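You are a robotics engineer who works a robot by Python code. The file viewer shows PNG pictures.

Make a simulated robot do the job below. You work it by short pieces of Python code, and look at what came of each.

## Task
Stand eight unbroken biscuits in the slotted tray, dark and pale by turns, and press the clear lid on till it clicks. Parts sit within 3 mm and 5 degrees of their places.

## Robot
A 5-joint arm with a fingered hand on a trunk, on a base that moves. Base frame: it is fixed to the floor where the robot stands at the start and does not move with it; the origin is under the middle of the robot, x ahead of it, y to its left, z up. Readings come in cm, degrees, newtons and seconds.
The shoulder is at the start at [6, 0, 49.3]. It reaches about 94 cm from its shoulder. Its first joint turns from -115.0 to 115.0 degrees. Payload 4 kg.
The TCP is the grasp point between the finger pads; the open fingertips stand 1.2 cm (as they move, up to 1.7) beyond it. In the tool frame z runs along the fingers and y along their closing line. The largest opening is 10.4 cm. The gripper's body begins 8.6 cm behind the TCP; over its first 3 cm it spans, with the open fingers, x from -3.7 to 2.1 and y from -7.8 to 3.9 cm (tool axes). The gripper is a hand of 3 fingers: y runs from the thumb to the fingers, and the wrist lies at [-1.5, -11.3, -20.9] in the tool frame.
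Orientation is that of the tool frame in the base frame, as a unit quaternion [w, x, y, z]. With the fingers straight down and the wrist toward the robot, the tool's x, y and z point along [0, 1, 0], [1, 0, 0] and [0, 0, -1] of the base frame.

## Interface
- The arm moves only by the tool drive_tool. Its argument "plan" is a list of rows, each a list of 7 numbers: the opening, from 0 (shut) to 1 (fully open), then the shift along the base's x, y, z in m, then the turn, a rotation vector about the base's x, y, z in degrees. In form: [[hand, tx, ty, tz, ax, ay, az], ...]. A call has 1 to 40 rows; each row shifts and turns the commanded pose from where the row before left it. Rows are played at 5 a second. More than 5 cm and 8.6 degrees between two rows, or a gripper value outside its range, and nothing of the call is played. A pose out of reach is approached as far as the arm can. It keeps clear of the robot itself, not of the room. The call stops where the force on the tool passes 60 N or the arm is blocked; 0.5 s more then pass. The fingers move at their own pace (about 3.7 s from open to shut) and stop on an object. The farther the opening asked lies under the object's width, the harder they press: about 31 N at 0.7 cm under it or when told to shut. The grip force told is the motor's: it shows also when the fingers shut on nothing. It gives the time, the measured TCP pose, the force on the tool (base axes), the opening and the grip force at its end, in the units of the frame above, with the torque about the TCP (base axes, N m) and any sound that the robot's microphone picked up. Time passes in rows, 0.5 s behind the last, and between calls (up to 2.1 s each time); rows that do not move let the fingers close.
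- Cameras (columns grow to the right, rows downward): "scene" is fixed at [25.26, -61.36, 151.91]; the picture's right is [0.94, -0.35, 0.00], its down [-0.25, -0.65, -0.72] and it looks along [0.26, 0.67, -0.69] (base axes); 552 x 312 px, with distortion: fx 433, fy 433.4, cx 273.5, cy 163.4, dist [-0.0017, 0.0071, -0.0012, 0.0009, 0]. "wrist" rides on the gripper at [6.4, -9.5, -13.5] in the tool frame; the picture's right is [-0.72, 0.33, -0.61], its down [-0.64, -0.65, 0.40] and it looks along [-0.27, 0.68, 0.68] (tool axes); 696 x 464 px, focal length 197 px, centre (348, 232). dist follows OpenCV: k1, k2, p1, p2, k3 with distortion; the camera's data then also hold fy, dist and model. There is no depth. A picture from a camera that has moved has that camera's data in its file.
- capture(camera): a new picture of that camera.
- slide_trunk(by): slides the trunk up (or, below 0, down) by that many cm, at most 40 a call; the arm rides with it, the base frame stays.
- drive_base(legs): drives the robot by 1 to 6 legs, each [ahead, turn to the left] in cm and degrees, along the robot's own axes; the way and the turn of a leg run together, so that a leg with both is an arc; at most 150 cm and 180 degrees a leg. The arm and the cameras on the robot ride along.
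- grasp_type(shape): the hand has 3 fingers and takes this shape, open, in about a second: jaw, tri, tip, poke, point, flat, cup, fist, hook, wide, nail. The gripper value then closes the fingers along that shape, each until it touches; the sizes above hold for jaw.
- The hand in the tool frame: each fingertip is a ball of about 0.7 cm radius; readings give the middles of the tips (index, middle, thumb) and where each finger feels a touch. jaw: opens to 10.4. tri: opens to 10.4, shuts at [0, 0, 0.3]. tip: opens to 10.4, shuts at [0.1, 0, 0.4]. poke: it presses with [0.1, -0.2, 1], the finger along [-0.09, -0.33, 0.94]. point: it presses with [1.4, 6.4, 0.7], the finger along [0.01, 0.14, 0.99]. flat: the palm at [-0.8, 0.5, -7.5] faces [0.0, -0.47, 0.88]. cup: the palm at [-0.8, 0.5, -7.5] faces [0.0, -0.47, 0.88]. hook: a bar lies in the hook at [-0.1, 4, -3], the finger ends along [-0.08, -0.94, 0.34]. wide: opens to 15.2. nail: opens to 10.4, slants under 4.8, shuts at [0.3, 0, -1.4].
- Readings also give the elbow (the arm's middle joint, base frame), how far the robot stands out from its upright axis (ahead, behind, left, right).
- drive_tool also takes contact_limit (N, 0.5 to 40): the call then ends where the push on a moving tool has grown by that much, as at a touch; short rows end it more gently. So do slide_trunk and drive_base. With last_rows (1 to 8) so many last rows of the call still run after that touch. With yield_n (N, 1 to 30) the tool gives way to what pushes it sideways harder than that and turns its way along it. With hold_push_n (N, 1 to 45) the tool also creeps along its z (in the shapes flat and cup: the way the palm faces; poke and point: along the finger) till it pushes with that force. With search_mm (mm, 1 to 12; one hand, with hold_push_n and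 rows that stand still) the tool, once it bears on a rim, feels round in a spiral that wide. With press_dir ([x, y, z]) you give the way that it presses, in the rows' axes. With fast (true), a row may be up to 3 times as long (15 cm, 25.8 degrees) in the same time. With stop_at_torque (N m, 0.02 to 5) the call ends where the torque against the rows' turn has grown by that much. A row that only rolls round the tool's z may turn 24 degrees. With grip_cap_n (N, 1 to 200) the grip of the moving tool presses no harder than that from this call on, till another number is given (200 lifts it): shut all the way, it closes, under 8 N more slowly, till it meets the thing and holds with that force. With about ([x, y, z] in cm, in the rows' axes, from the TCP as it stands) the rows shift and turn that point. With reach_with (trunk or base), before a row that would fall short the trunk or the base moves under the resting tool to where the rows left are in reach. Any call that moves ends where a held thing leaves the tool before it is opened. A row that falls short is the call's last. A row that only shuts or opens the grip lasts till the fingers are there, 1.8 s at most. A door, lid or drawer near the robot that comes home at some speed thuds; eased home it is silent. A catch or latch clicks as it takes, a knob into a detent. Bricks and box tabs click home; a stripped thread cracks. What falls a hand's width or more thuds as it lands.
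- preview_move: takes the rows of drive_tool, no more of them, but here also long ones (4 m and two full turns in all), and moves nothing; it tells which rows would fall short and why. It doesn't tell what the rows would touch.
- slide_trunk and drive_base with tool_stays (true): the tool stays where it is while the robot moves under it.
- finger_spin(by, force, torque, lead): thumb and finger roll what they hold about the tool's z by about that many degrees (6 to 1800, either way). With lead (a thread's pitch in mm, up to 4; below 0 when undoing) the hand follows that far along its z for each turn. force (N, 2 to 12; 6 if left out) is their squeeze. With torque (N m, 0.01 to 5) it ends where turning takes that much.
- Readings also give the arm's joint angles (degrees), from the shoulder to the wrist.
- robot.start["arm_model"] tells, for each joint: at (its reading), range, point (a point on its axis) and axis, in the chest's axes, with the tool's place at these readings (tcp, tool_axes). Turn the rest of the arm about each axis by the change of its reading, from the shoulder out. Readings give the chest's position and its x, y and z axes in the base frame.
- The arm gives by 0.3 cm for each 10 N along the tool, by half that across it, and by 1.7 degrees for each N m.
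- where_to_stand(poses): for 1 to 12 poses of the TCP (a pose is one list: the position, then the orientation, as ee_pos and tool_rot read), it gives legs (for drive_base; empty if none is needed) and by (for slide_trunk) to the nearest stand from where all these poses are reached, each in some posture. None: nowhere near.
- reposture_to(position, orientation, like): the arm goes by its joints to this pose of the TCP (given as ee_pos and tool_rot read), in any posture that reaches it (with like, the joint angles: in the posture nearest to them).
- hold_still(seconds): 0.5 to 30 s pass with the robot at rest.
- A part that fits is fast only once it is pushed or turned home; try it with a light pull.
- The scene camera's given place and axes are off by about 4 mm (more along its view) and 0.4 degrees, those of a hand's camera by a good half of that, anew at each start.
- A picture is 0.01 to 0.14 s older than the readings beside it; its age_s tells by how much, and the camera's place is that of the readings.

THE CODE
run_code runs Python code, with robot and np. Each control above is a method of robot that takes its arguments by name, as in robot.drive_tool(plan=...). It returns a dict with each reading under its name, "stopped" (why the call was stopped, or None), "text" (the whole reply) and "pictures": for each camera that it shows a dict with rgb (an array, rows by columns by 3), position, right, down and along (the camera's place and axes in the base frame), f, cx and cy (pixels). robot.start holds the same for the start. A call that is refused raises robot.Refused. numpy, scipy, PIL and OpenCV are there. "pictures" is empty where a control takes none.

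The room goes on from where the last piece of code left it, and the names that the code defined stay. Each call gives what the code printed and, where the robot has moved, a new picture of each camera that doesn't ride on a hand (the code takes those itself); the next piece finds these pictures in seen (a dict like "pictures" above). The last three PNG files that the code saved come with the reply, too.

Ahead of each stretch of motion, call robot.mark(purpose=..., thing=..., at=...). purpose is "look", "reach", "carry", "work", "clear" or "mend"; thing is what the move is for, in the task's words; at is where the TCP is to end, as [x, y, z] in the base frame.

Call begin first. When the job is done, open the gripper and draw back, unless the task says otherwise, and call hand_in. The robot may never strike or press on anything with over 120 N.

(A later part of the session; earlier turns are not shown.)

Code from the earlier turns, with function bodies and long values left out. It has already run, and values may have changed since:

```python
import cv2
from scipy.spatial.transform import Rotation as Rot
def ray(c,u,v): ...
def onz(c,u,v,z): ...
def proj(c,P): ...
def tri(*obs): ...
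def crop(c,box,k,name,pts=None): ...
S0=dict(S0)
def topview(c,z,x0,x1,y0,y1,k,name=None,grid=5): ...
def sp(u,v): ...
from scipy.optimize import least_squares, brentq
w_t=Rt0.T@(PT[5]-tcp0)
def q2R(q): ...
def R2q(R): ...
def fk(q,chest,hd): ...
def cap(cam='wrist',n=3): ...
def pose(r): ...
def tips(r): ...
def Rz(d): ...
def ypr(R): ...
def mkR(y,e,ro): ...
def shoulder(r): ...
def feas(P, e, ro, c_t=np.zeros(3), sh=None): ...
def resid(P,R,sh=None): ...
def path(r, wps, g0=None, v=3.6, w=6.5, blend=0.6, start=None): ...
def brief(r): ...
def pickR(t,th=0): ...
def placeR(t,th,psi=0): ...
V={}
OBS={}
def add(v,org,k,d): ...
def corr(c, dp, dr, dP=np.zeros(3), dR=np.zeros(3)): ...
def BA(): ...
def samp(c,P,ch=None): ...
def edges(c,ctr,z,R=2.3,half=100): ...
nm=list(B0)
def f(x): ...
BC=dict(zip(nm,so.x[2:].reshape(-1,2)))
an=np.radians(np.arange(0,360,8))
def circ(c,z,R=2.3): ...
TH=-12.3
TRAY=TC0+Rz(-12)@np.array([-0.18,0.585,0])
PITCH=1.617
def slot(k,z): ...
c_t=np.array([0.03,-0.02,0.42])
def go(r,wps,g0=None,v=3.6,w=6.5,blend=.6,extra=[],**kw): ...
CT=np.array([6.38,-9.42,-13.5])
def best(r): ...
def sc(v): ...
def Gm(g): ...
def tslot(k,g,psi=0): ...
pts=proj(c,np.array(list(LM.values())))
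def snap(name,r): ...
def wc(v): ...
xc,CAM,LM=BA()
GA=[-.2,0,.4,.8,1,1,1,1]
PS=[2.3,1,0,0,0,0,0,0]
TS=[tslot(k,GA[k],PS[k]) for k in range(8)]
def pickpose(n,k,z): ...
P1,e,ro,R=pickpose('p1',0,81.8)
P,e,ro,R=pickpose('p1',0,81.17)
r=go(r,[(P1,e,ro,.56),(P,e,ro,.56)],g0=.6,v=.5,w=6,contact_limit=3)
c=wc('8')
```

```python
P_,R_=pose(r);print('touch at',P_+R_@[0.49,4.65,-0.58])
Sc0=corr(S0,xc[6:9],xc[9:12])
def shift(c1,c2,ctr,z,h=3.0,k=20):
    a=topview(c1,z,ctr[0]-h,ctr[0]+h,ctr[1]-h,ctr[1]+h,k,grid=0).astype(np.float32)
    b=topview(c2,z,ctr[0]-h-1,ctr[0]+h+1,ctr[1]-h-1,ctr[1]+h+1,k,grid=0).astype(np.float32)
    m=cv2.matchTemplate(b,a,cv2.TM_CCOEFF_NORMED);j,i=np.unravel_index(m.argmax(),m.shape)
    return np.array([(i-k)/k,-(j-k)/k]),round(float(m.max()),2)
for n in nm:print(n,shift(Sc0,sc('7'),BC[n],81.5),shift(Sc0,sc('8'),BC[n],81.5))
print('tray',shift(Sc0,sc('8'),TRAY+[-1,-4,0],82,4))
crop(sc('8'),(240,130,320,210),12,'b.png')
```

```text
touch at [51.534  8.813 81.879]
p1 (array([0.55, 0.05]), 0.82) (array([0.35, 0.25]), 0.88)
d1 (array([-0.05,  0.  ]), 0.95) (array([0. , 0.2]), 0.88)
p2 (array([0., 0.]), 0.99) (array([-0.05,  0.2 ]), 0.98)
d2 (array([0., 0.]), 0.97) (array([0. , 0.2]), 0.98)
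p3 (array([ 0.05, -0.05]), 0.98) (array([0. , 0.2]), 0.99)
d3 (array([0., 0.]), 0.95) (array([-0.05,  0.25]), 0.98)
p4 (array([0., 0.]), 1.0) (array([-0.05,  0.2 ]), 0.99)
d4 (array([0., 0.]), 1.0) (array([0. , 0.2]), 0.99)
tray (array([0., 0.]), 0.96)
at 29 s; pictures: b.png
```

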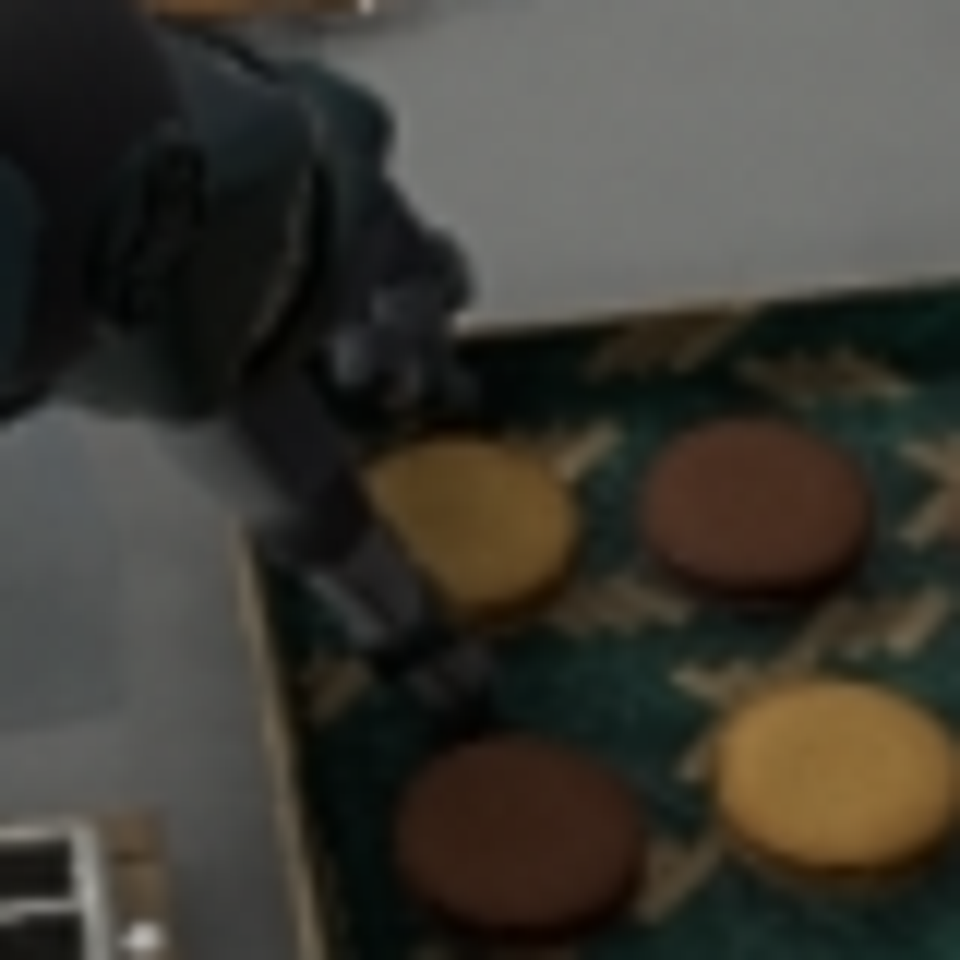

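```python
for n in nm:BC[n]=BC[n]+np.array([-.02,.21])
r=robot.drive_tool(plan=[[0.3,0,0,0,0,0,0],[0.3,0,0,0,0,0,0]],grip_cap_n=6);brief(r);snap('9',r)
print(tips(r))
c=wc('9');crop(c,(280,215,400,335),9,'a.png',proj(c,np.vstack([circ(BC['p1']+[.03,-.07],81.45),tips(r)])))
```

```text
t 29.9 P [50.68  4.2  81.53] ypr [ 40.337  45.583 -39.787] F [0.3, -0.2, -0.7] M [-0.02, 0.03, 0.01] open 4.13 ff 6.5 tips [[-0.06, 2.6, 0.39], [-0.89, -0.36, -5.35], [-0.06, -2.95, 0.36]] stop None res -0.22
  > mean force: [-0.15, -0.28, 0.62]
  > touch: [[-0.05, 2.14, 0.47], -, [-0.11, -2.43, 0.42]]
  > joints allow a turn about the tool's z of: [0.0, 0.0]
[[51.739  6.585 81.207]
 [49.05   4.38  86.712]
 [49.926  1.34  81.236]]
at 30 s; pictures: scene, a.png
```

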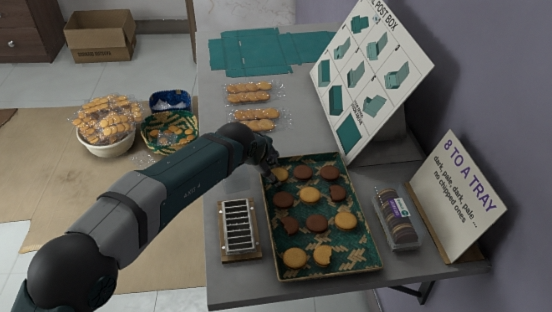

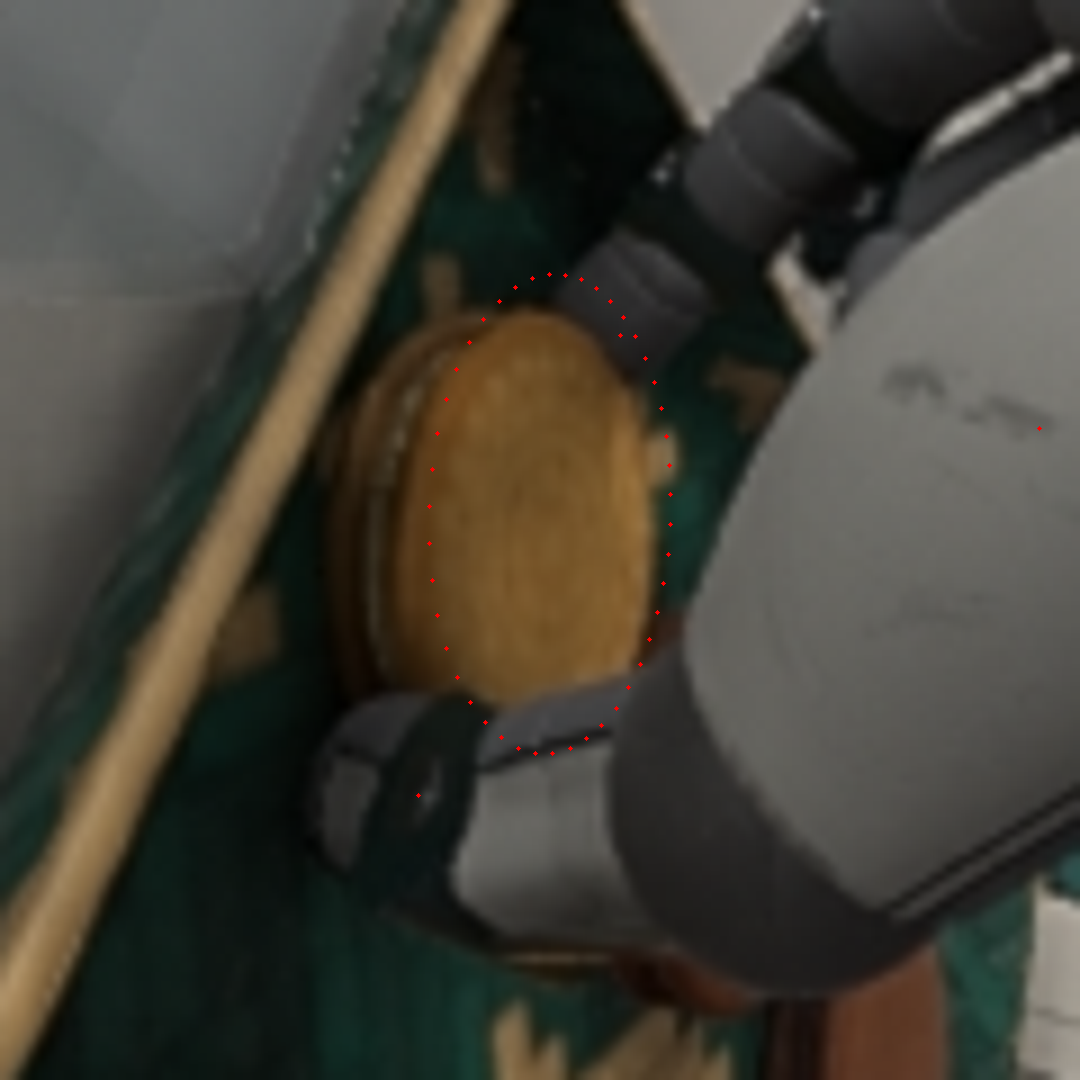

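```python
ZMID=80.95
def inhand(r):
    P,R=best(r)
    n=R.T@np.array([0,0,-1.]);ft=np.array(r['fingertips']);m=(ft[0]+ft[2])/2+[0,.02,.04]
    c=m+n*((P[2]-ZMID)-m@n)
    return c,n
def placepose(k,z,c,n,d=(0,0)):
    # biscuit centre c at the slot, its normal n along the tray
    C=slot(k,z)+Rz(TH)@np.array([d[0],d[1],0]);l=Rz(TH)@np.array([0,1.,0])
    so=least_squares(lambda x:feas(C,x[0],x[1],c)@n-l,[27,67]);e,ro=so.x;R=feas(C,e,ro,c)
    return C-R@c,e,ro,R
HC,HN=inhand(r);print(HC,HN)
P,e,ro,R=placepose(0,85.0,HC,HN);print(P,e,ro,'psi',-np.degrees(np.arcsin(R[2,1])))
P0,R0=best(r);_,e0,ro0=ypr(R0)
wps=[(P0+[0,0,3.5],e0,ro0,.3),((P0+P)/2*[1,1,0]+[0,-.5,88.3],(e0+e)/2,(ro0+ro)/2,.3),(P+[0,0,2],e,ro,.3),(P,e,ro,.3)]
def lowest(r,rows,pts):
    P,R=best(r);out=[]
    for q in rows:
        P=P+np.array(q[1:4])*100;R=Rot.from_rotvec(q[4:],degrees=True).as_matrix()@R
        out.append(np.concatenate([Rz(-TH)@(P+R@np.array(p_)-TRAY*[1,1,0]) for p_ in pts]))
    return np.array(out).round(1)
rows=path(r,wps,v=2,w=7.5,start=best(r));print(lowest(r,rows,[HC,CT,w_t]))
```

```text
[ 0.02  -0.155  0.574] [0.448 0.    0.894]
[39.051 -1.806 85.233] 22.429455510621622 75.12685884827042 psi 2.3019646985464504
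[[ 10.4  13.3  81.7  -2.5   5.5  91.5   0.9   3.2 101.6]
 [ 10.4  13.3  83.2  -2.6   5.5  93.    0.9   3.1 103.1]
 [ 10.1  13.   84.5  -3.    5.5  94.3   0.7   2.6 104.2]
 [  9.5  12.5  85.   -3.7   5.4  95.    0.2   1.6 104.5]
 [  8.9  12.   85.4  -4.4   5.3  95.6  -0.4   0.4 104.6]
 [  8.2  11.5  85.8  -5.    5.1  96.2  -1.   -0.8 104.6]
 [  7.6  10.9  86.2  -5.5   4.8  96.9  -1.6  -2.  104.6]
 [  6.9  10.4  86.6  -6.    4.5  97.6  -2.2  -3.2 104.5]
 [  6.3   9.9  87.   -6.4   4.1  98.3  -2.9  -4.5 104.3]
 [  5.7   9.4  87.4  -6.8   3.6  99.   -3.6  -5.7 104. ]
 [  5.    8.9  87.6  -7.1   3.   99.6  -4.4  -6.8 103.6]
 [  4.4   8.5  87.6  -7.4   2.4  99.8  -5.2  -7.9 102.7]
 [  3.7   8.   87.5  -7.7   1.7  99.9  -6.   -9.  101.8]
 [  3.    7.6  87.4  -7.9   0.9 100.   -6.8 -10.  100.8]
 [  2.4   7.2  87.3  -8.1  -0.  100.   -7.6 -11.   99.8]
 [  1.7   6.8  87.2  -8.3  -1.   99.9  -8.5 -12.   98.7]
 [  1.1   6.4  87.1  -8.5  -2.1  99.8  -9.4 -12.9  97.6]
 [  0.5   6.   87.   -8.7  -3.2  99.5 -10.2 -13.7  96.4]
 [  0.1   5.7  86.4  -8.7  -3.9  98.8 -10.7 -14.1  95.2]
 [  0.    5.7  85.5  -8.8  -4.   97.9 -10.8 -14.2  94.2]
 [ -0.    5.7  85.   -8.8  -4.1  97.4 -10.8 -14.2  93.7]]
at 30 s; pictures: none, as the robot has not moved
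```

```python
robot.mark(purpose='carry',thing='first pale biscuit',at=[float(a) for a in placepose(0,82.8,HC,HN)[0]])
r=go(r,wps,v=2,w=7.5);snap('10',r)
def disc(C,n,R=2.3,offs=(-.5,.5)):
    a=np.cross(n,[0.3,0.2,1.]);a/=np.linalg.norm(a);b=np.cross(n,a)
    return np.vstack([C+o*n+R*(np.outer(np.cos(an),a)+np.outer(np.sin(an),b)) for o in offs])
def traypts():
    L=[[s_,(3-i)*PITCH,-.25] for i in range(7) for s_ in np.linspace(-2.4,2.4,9)]
    L+=[[s_*2.73,l_,-.05] for s_ in(-1,1) for l_ in np.linspace(-6.56,6.56,17)]+[[s_,l_*6.56,-.05] for l_ in(-1,1) for s_ in np.linspace(-2.4,2.4,9)]
    return TRAY+np.array(L)@Rz(TH).T
def show(v,held=True):
    rr=V[v]['r'];P,R=best(rr);C=P+R@HC;n=R@HN
    print('biscuit in tray frame',Rz(-TH)@(C-TRAY*[1,1,0]),'normal',Rz(-TH)@n)
    pts=np.vstack([traypts()]+([disc(C,n)] if held else []))
    c=wc(v);crop(c,(270,190,470,370),6,'a.png',proj(c,pts))
    c=sc(v);crop(c,(200,170,280,265),11,'b.png',proj(c,pts))
show('10')
```

```text
t 34.5 P [39.2  -1.8  85.22] ypr [38.38  22.872 75.274] F [0.8, 0.8, 0.5] M [-0.01, -0.01, -0.02] open 4.03 ff 5.8 tips [[-0.06, 2.6, 0.39], [-0.83, -0.26, -5.79], [-0.06, -2.95, 0.36]] stop None res -0.25
  > touch: [[-0.08, 2.11, 0.44], -, [-0.1, -2.4, 0.29]]
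  > joints allow a turn about the tool's z of: [0.0, 0.0]
biscuit in tray frame [ 0.144  5.762 85.025] normal [-0.     1.    -0.004]
at 35 s; pictures: scene, a.png, b.png
```

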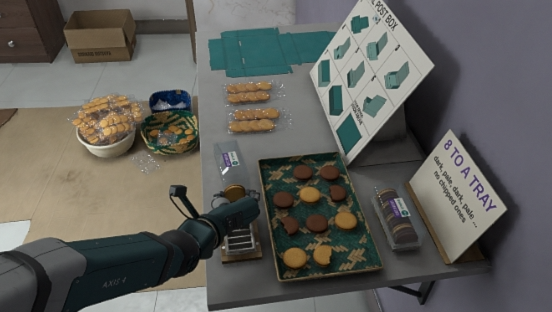

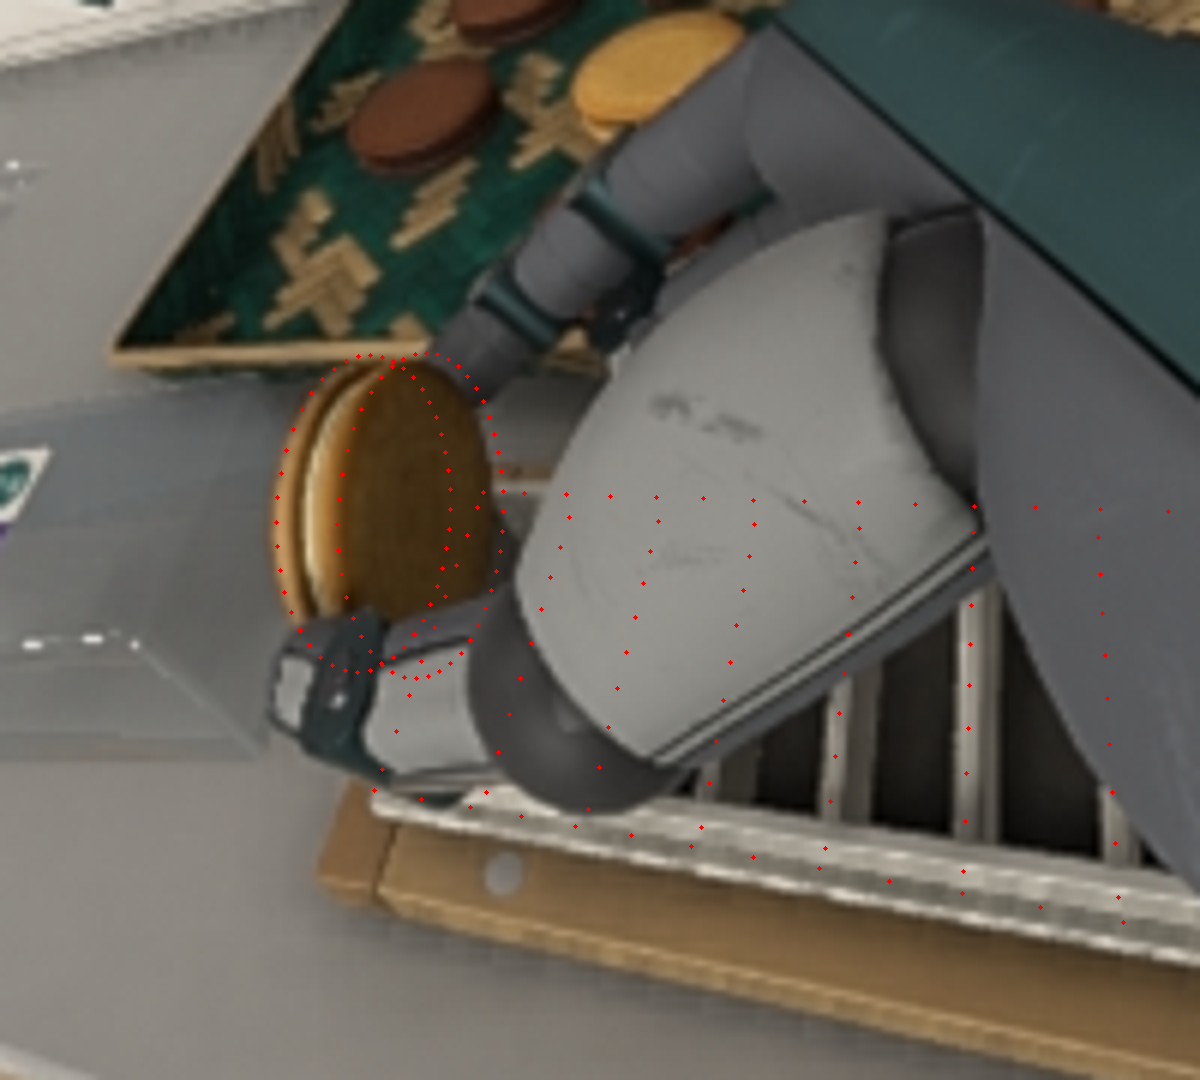

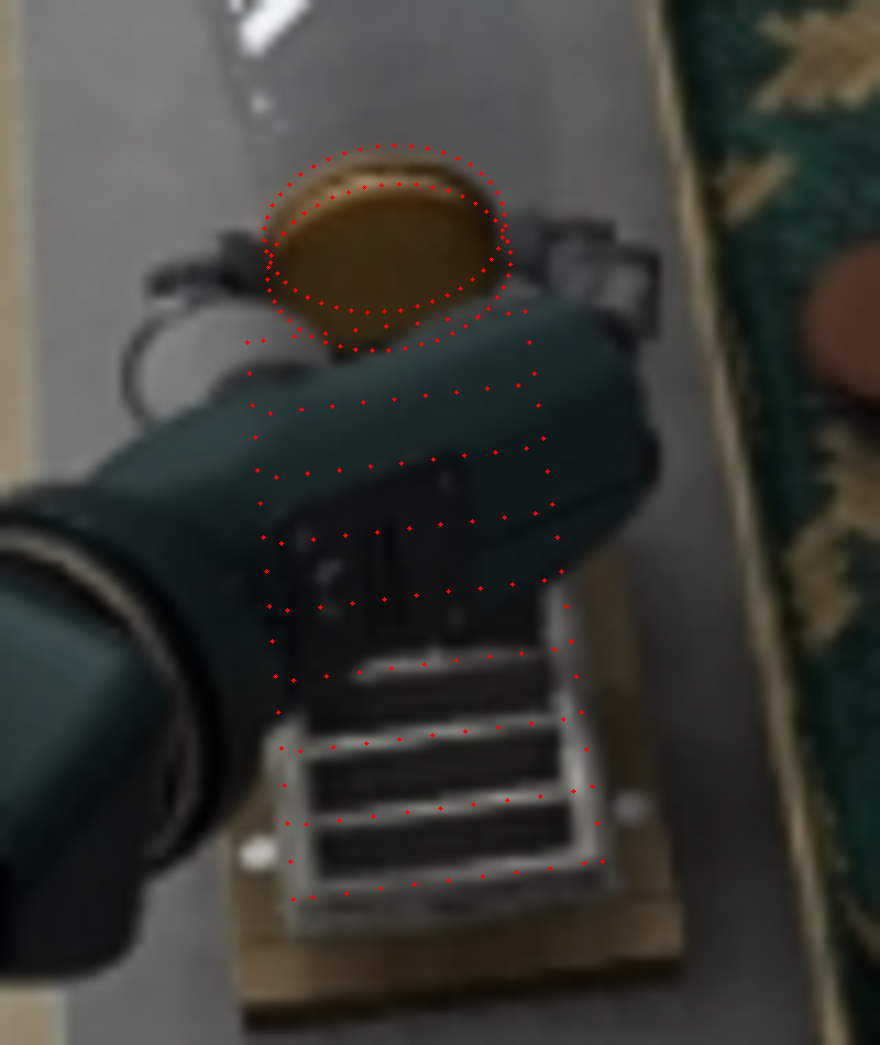

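```python
c=wc('10');pts=proj(c,np.array(list(LM.values())))
crop(c,(200,200,380,380),8,'a.png',pts)
crop(c,(150,20,550,464),3,'b.png',pts)
```

```text
at 35 s; pictures: a.png, b.png
```

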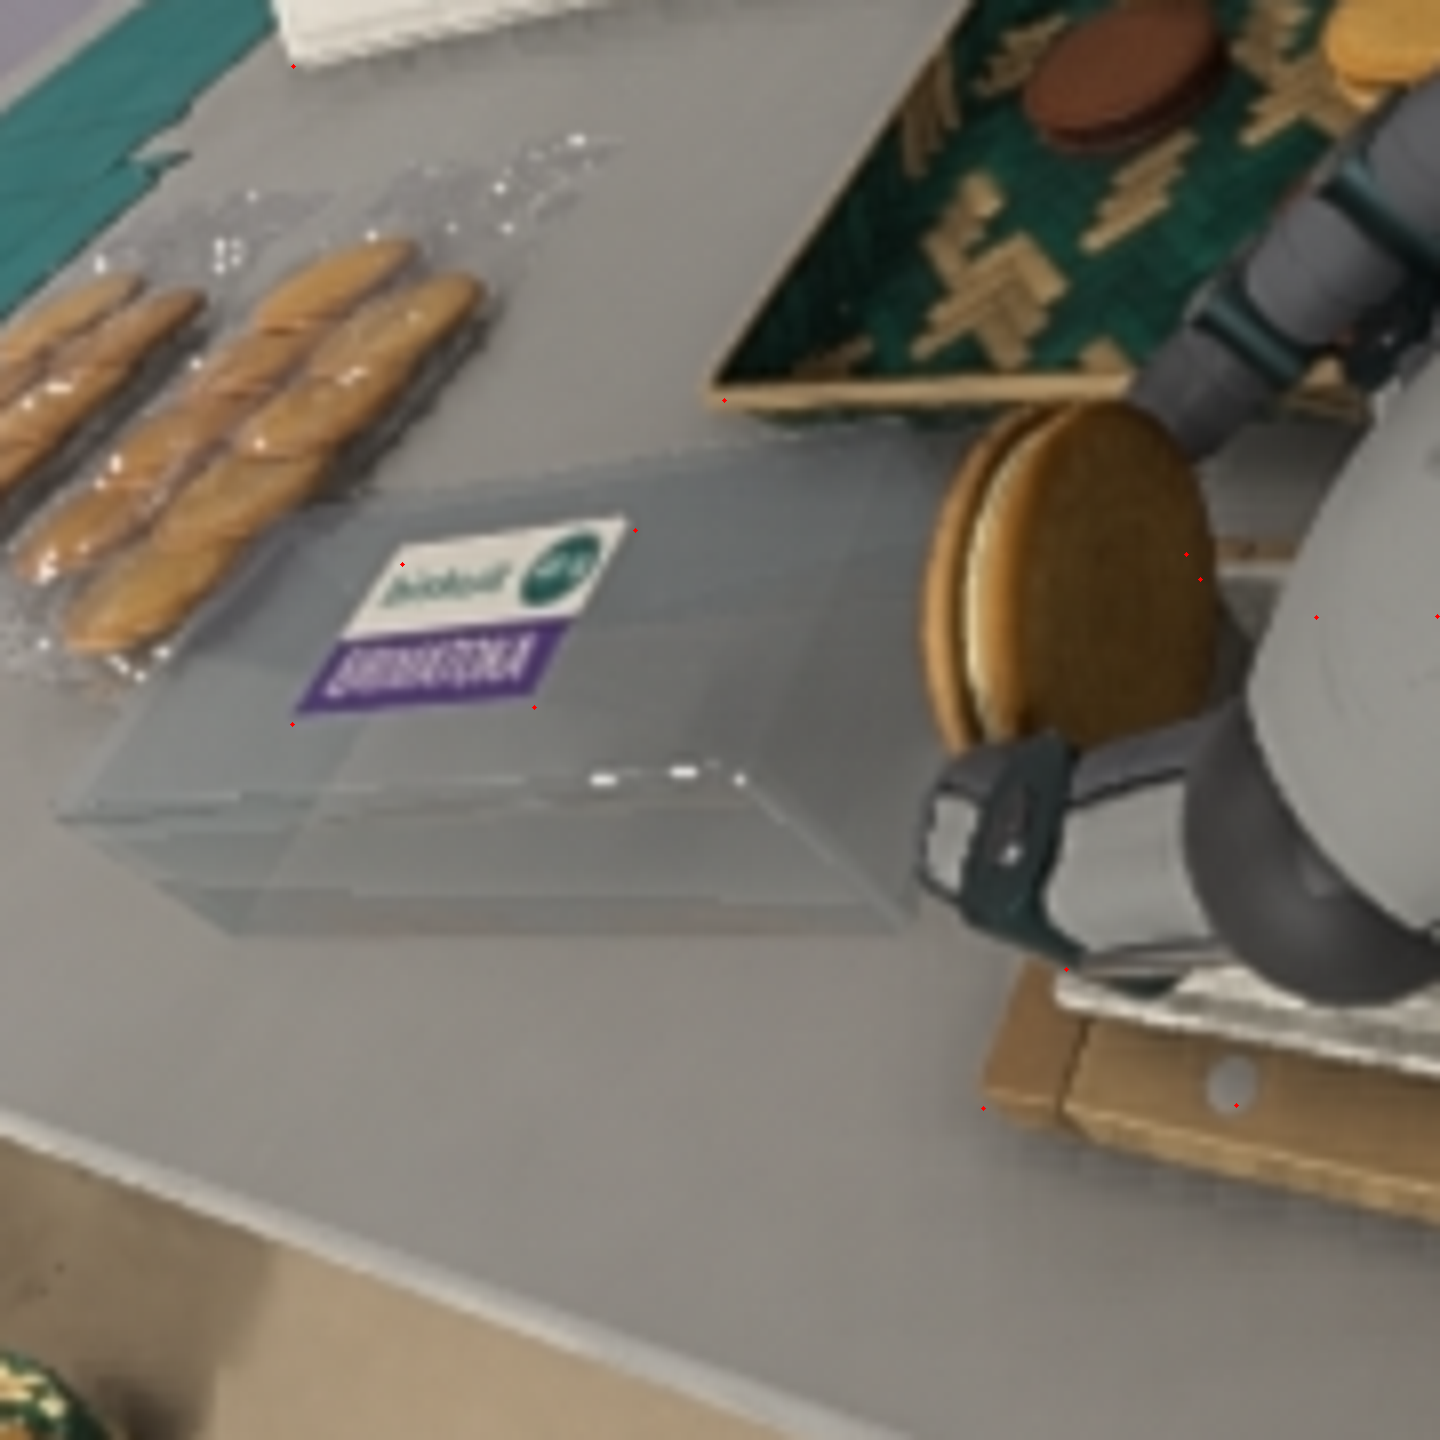

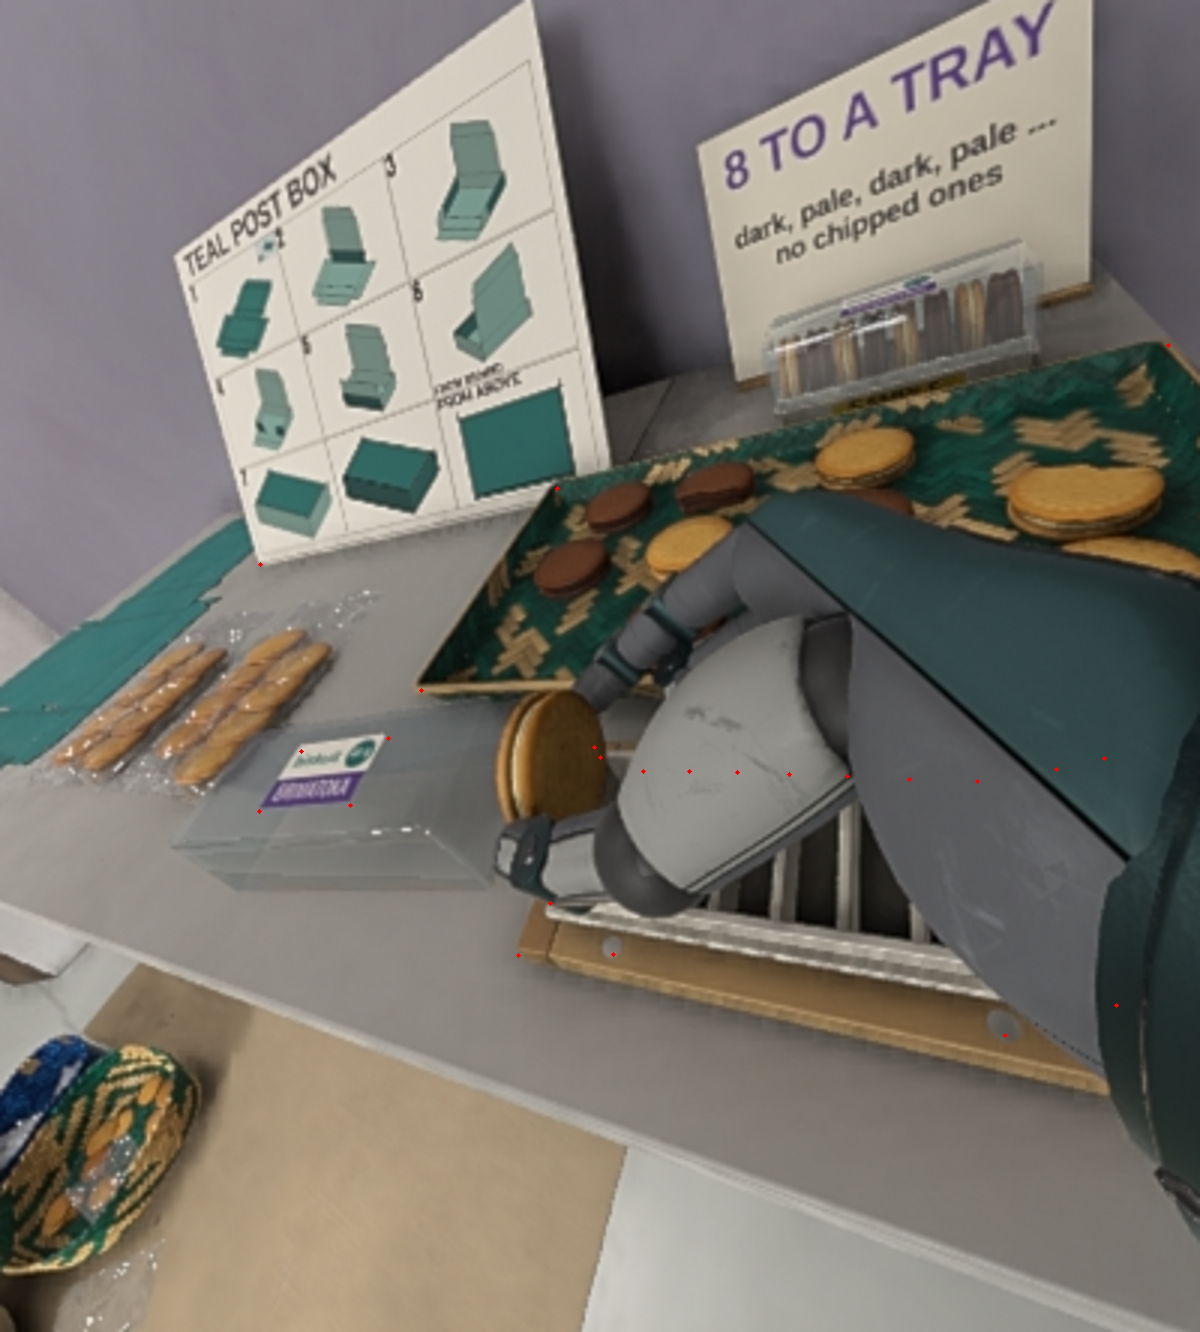

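```python
add('10',(200,200),8,dict(lPF=(293,717),lPN=(533,697),lWF=(399,543),lWN=(630,515),sFL=(1232,1085),bFL=(981,1088),post=(293,66)))
add('10',(150,20),3,dict(sNL=(1003,1025)))
OBS.pop(('7','tFR'));OBS.pop(('5','tFL'))
xc,CAM,LM=BA()
for n,P in LM.items():print(n,P,Rz(-TH)@(P-TRAY))
c=wc('7');rr=V['7']['r'];print(proj(c,best(rr)[0]+np.array(rr['fingertips'])@pose(rr)[1].T))
show('10')
```

```text
rms 0.29713313895350935 [(('4', 'lPN'), array([ 0.193, -1.101])), (('4', 'lWF'), array([-0.297,  1.382])), (('2', 'lWF'), array([1.053, 0.555]))]
wrist [-0.028  0.04   0.109  0.237  0.156  0.122] [0.066 0.065 0.091 0.106 0.092 0.117]
scene [-0.169 -0.054 -0.096  0.209 -0.067  0.083]
{'0': array([ 0.049, -0.026,  0.013, -0.015, -0.004, -0.007]), '10': array([-0.068, -0.017, -0.011,  0.024,  0.011, -0.007]), '2': array([-0.038,  0.009,  0.018, -0.025, -0.034,  0.055]), '4': array([ 0.029,  0.002,  0.028,  0.107, -0.011, -0.046]), '5': array([ 0.013,  0.   , -0.026, -0.035, -0.018,  0.011]), '6': array([ 0.052, -0.008,  0.042, -0.036, -0.002, -0.015]), '7': array([-0.034,  0.039, -0.074,  0.006,  0.017,  0.016])}
bFL [35.639  1.479 80.912] [-3.869  7.62  -1.088]
bFR [43.29  -0.103 80.878] [ 3.943  7.705 -1.122]
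bNL [ 32.222 -13.66   80.697] [-3.982 -7.899 -1.303]
bNR [ 40.018 -15.384  80.835] [ 4.002 -7.923 -1.165]
d1 [41.086 -2.604 81.85 ] [ 2.323  4.792 -0.15 ]
d2 [40.864 -4.193 81.799] [ 2.445  3.192 -0.201]
d3 [40.529 -5.773 81.819] [ 2.454  1.576 -0.181]
d4 [40.161 -7.363 81.848] [ 2.433 -0.055 -0.152]
d5 [39.802 -8.941 81.859] [ 2.418 -1.674 -0.141]
d6 [ 39.479 -10.512  81.821] [ 2.438 -3.278 -0.179]
d7 [ 39.131 -12.068  81.818] [ 2.429 -4.872 -0.182]
kFL [48.166  9.585 81.795] [ 6.644 18.209 -0.205]
kFR [66.918  5.291 81.912] [25.88  18.008 -0.088]
kNL [ 41.046 -22.288  81.878] [  6.477 -14.449  -0.122]
kNR [ 60.143 -26.58   81.896] [ 26.05  -14.575  -0.104]
lPF [40.119 12.483 84.148] [-1.836 19.326  2.148]
lPN [39.776  7.811 84.081] [-1.175 14.688  2.081]
lWF [43.304 12.566 83.971] [ 1.259 20.085  1.971]
lWN [42.909  7.633 84.018] [ 1.924 15.181  2.018]
post [75.884 42.091 80.627] [26.801 55.873 -1.373]
sFL [35.509 -1.688 81.006] [-3.321  4.498 -0.994]
sNL [ 33.546 -10.757  80.969] [-3.307 -4.78  -1.031]
tFL [36.623  0.046 82.059] [-2.602  6.43   0.059]
tFR [41.87  -1.027 82.105] [2.753 6.499 0.105]
tNL [ 33.728 -12.672  82.049] [-2.721 -6.613  0.049]
tNR [ 39.08  -13.834  82.014] [ 2.755 -6.609  0.014]
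[[350.692 241.801]
 [386.949 264.333]
 [319.316 312.651]]
biscuit in tray frame [ 0.144  5.762 85.025] normal [-0.     1.    -0.004]
at 35 s; pictures: a.png, b.png
```

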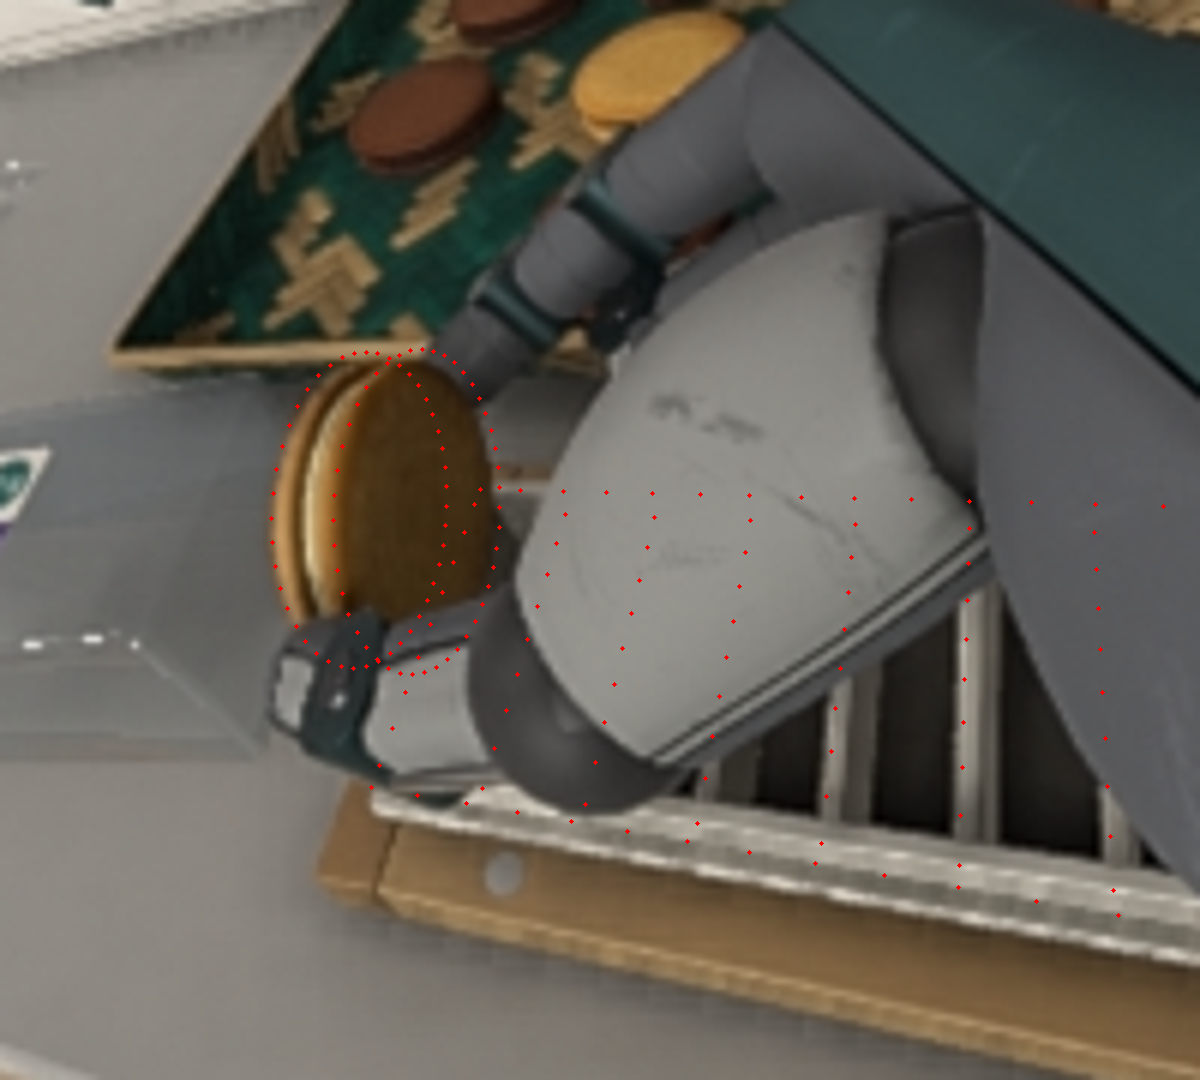

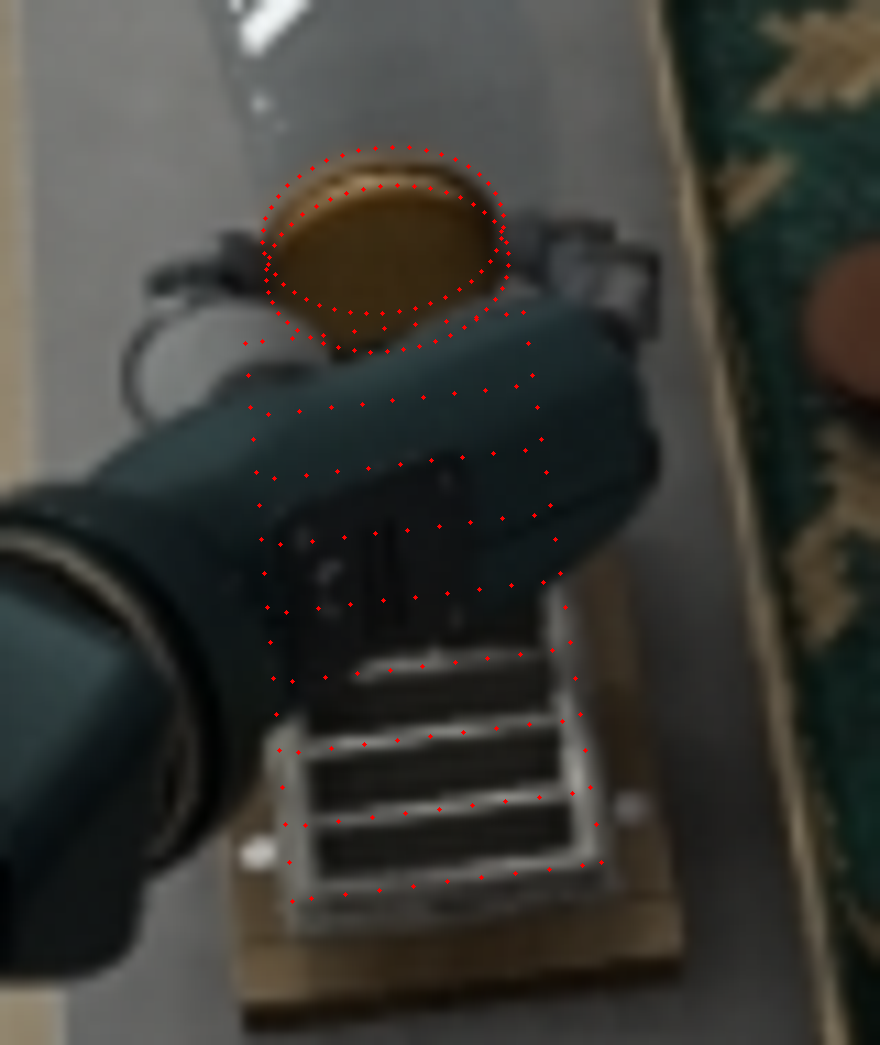

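```python
TRAY=TRAY+Rz(TH)@np.array([.04,-.05,.07]);PITCH=1.613;ZMID=81.02
HC=HC-HN*.07
P,e,ro,R=placepose(0,82.7,HC,HN,d=(.04,0))
r=go(r,[(P+[0,0,1.8],e,ro,.3),(P,e,ro,.3)],v=.4,contact_limit=2.5);snap('11',r);show('11')
```

```text
t 35.9 P [38.93 -1.78 84.75] ypr [38.478 22.141 75.217] F [-0.4, -1.0, 0.5] M [0.03, 0.0, 0.0] open 4.07 ff 6.1 tips [[-0.06, 2.6, 0.39], [-0.83, -0.26, -5.79], [-0.06, -2.95, 0.36]] stop stopped in row 4: the force on the tool changed by as much as was asked; the commanded pose now lies on the row's line, as far along as the tool got res -0.14
  > touch: [[-0.03, 2.17, 0.37], -, [-0.06, -2.44, 0.32]]
  > joints allow a turn about the tool's z of: [0.0, 0.0]
  > stopped in row 4: the force on the tool changed by as much as was asked; the commanded pose now lies on the row's line, as far along as the tool got
biscuit in tray frame [-0.092  5.624 84.575] normal [-0.003  1.     0.005]
at 36 s; pictures: scene, a.png, b.png
```

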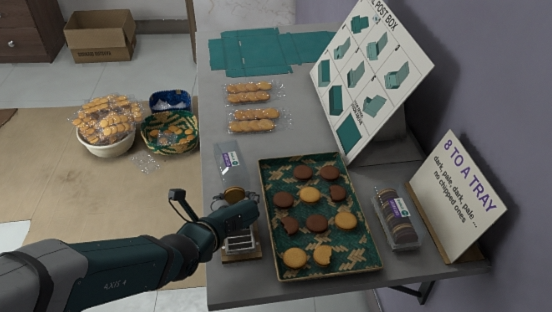

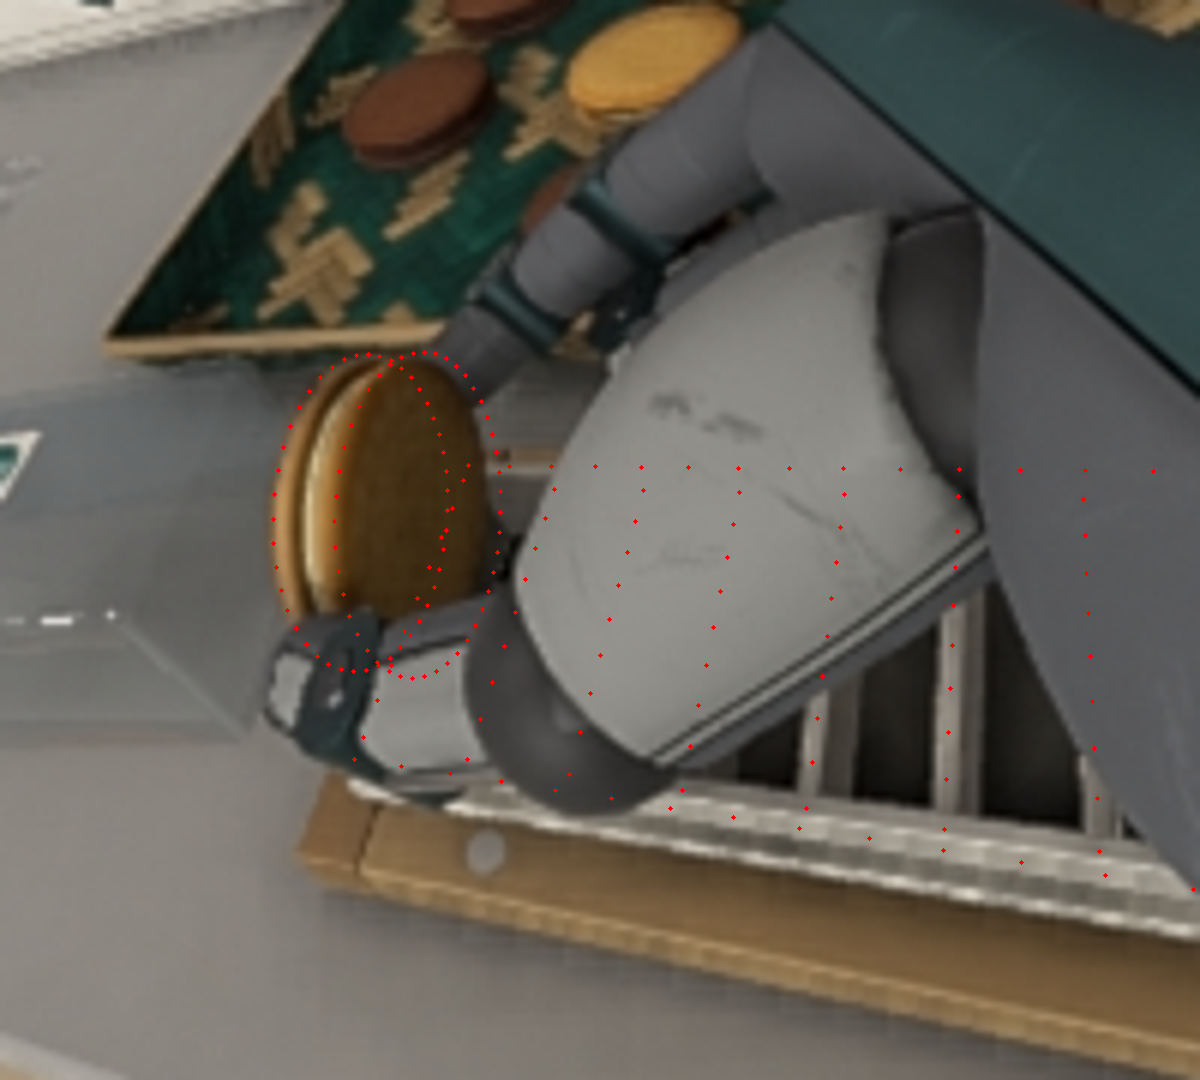

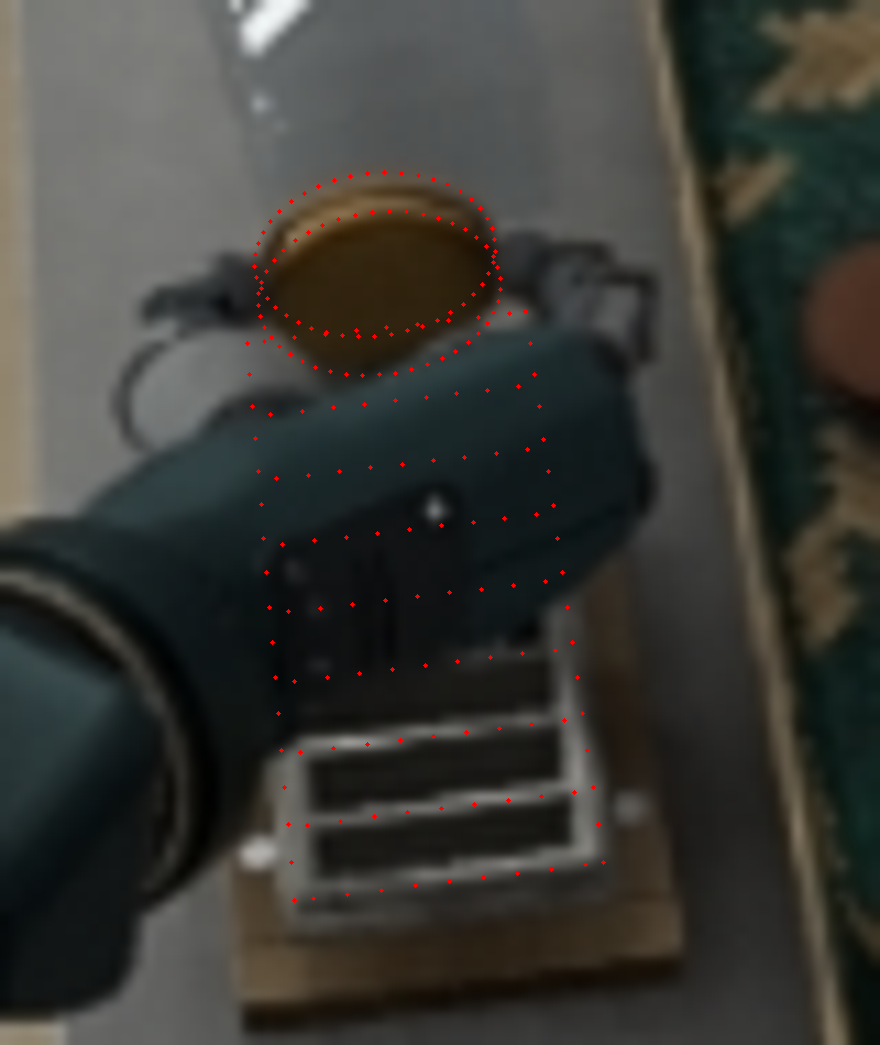

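```python
P,e,ro,R=placepose(0,82.7,HC,HN,d=(.02,-.02))
r=go(r,[(P+[0,0,1.5],e,ro,.3),(P,e,ro,.3)],v=.4,contact_limit=4.5);snap('12',r);show('12')
```

```text
t 37.1 P [38.97 -1.96 84.64] ypr [38.246 22.202 75.004] F [0.5, -0.4, -1.2] M [-0.02, -0.01, -0.01] open 4.04 ff 6.2 tips [[-0.09, 2.51, 0.47], [-0.83, -0.26, -5.79], [-0.1, -3.01, 0.32]] stop stopped in row 4: the force on the tool changed by as much as was asked; the commanded pose now lies on the row's line, as far along as the tool got res -0.02
  > touch: [[0.13, 2.16, 0.35], -, [0.0, -2.52, 0.18]]
  > joints allow a turn about the tool's z of: [0.0, 0.0]
  > stopped in row 4: the force on the tool changed by as much as was asked; the commanded pose now lies on the row's line, as far along as the tool got
biscuit in tray frame [-0.007  5.51  84.394] normal [0.    1.    0.002]
at 37 s; pictures: scene, a.png, b.png
```

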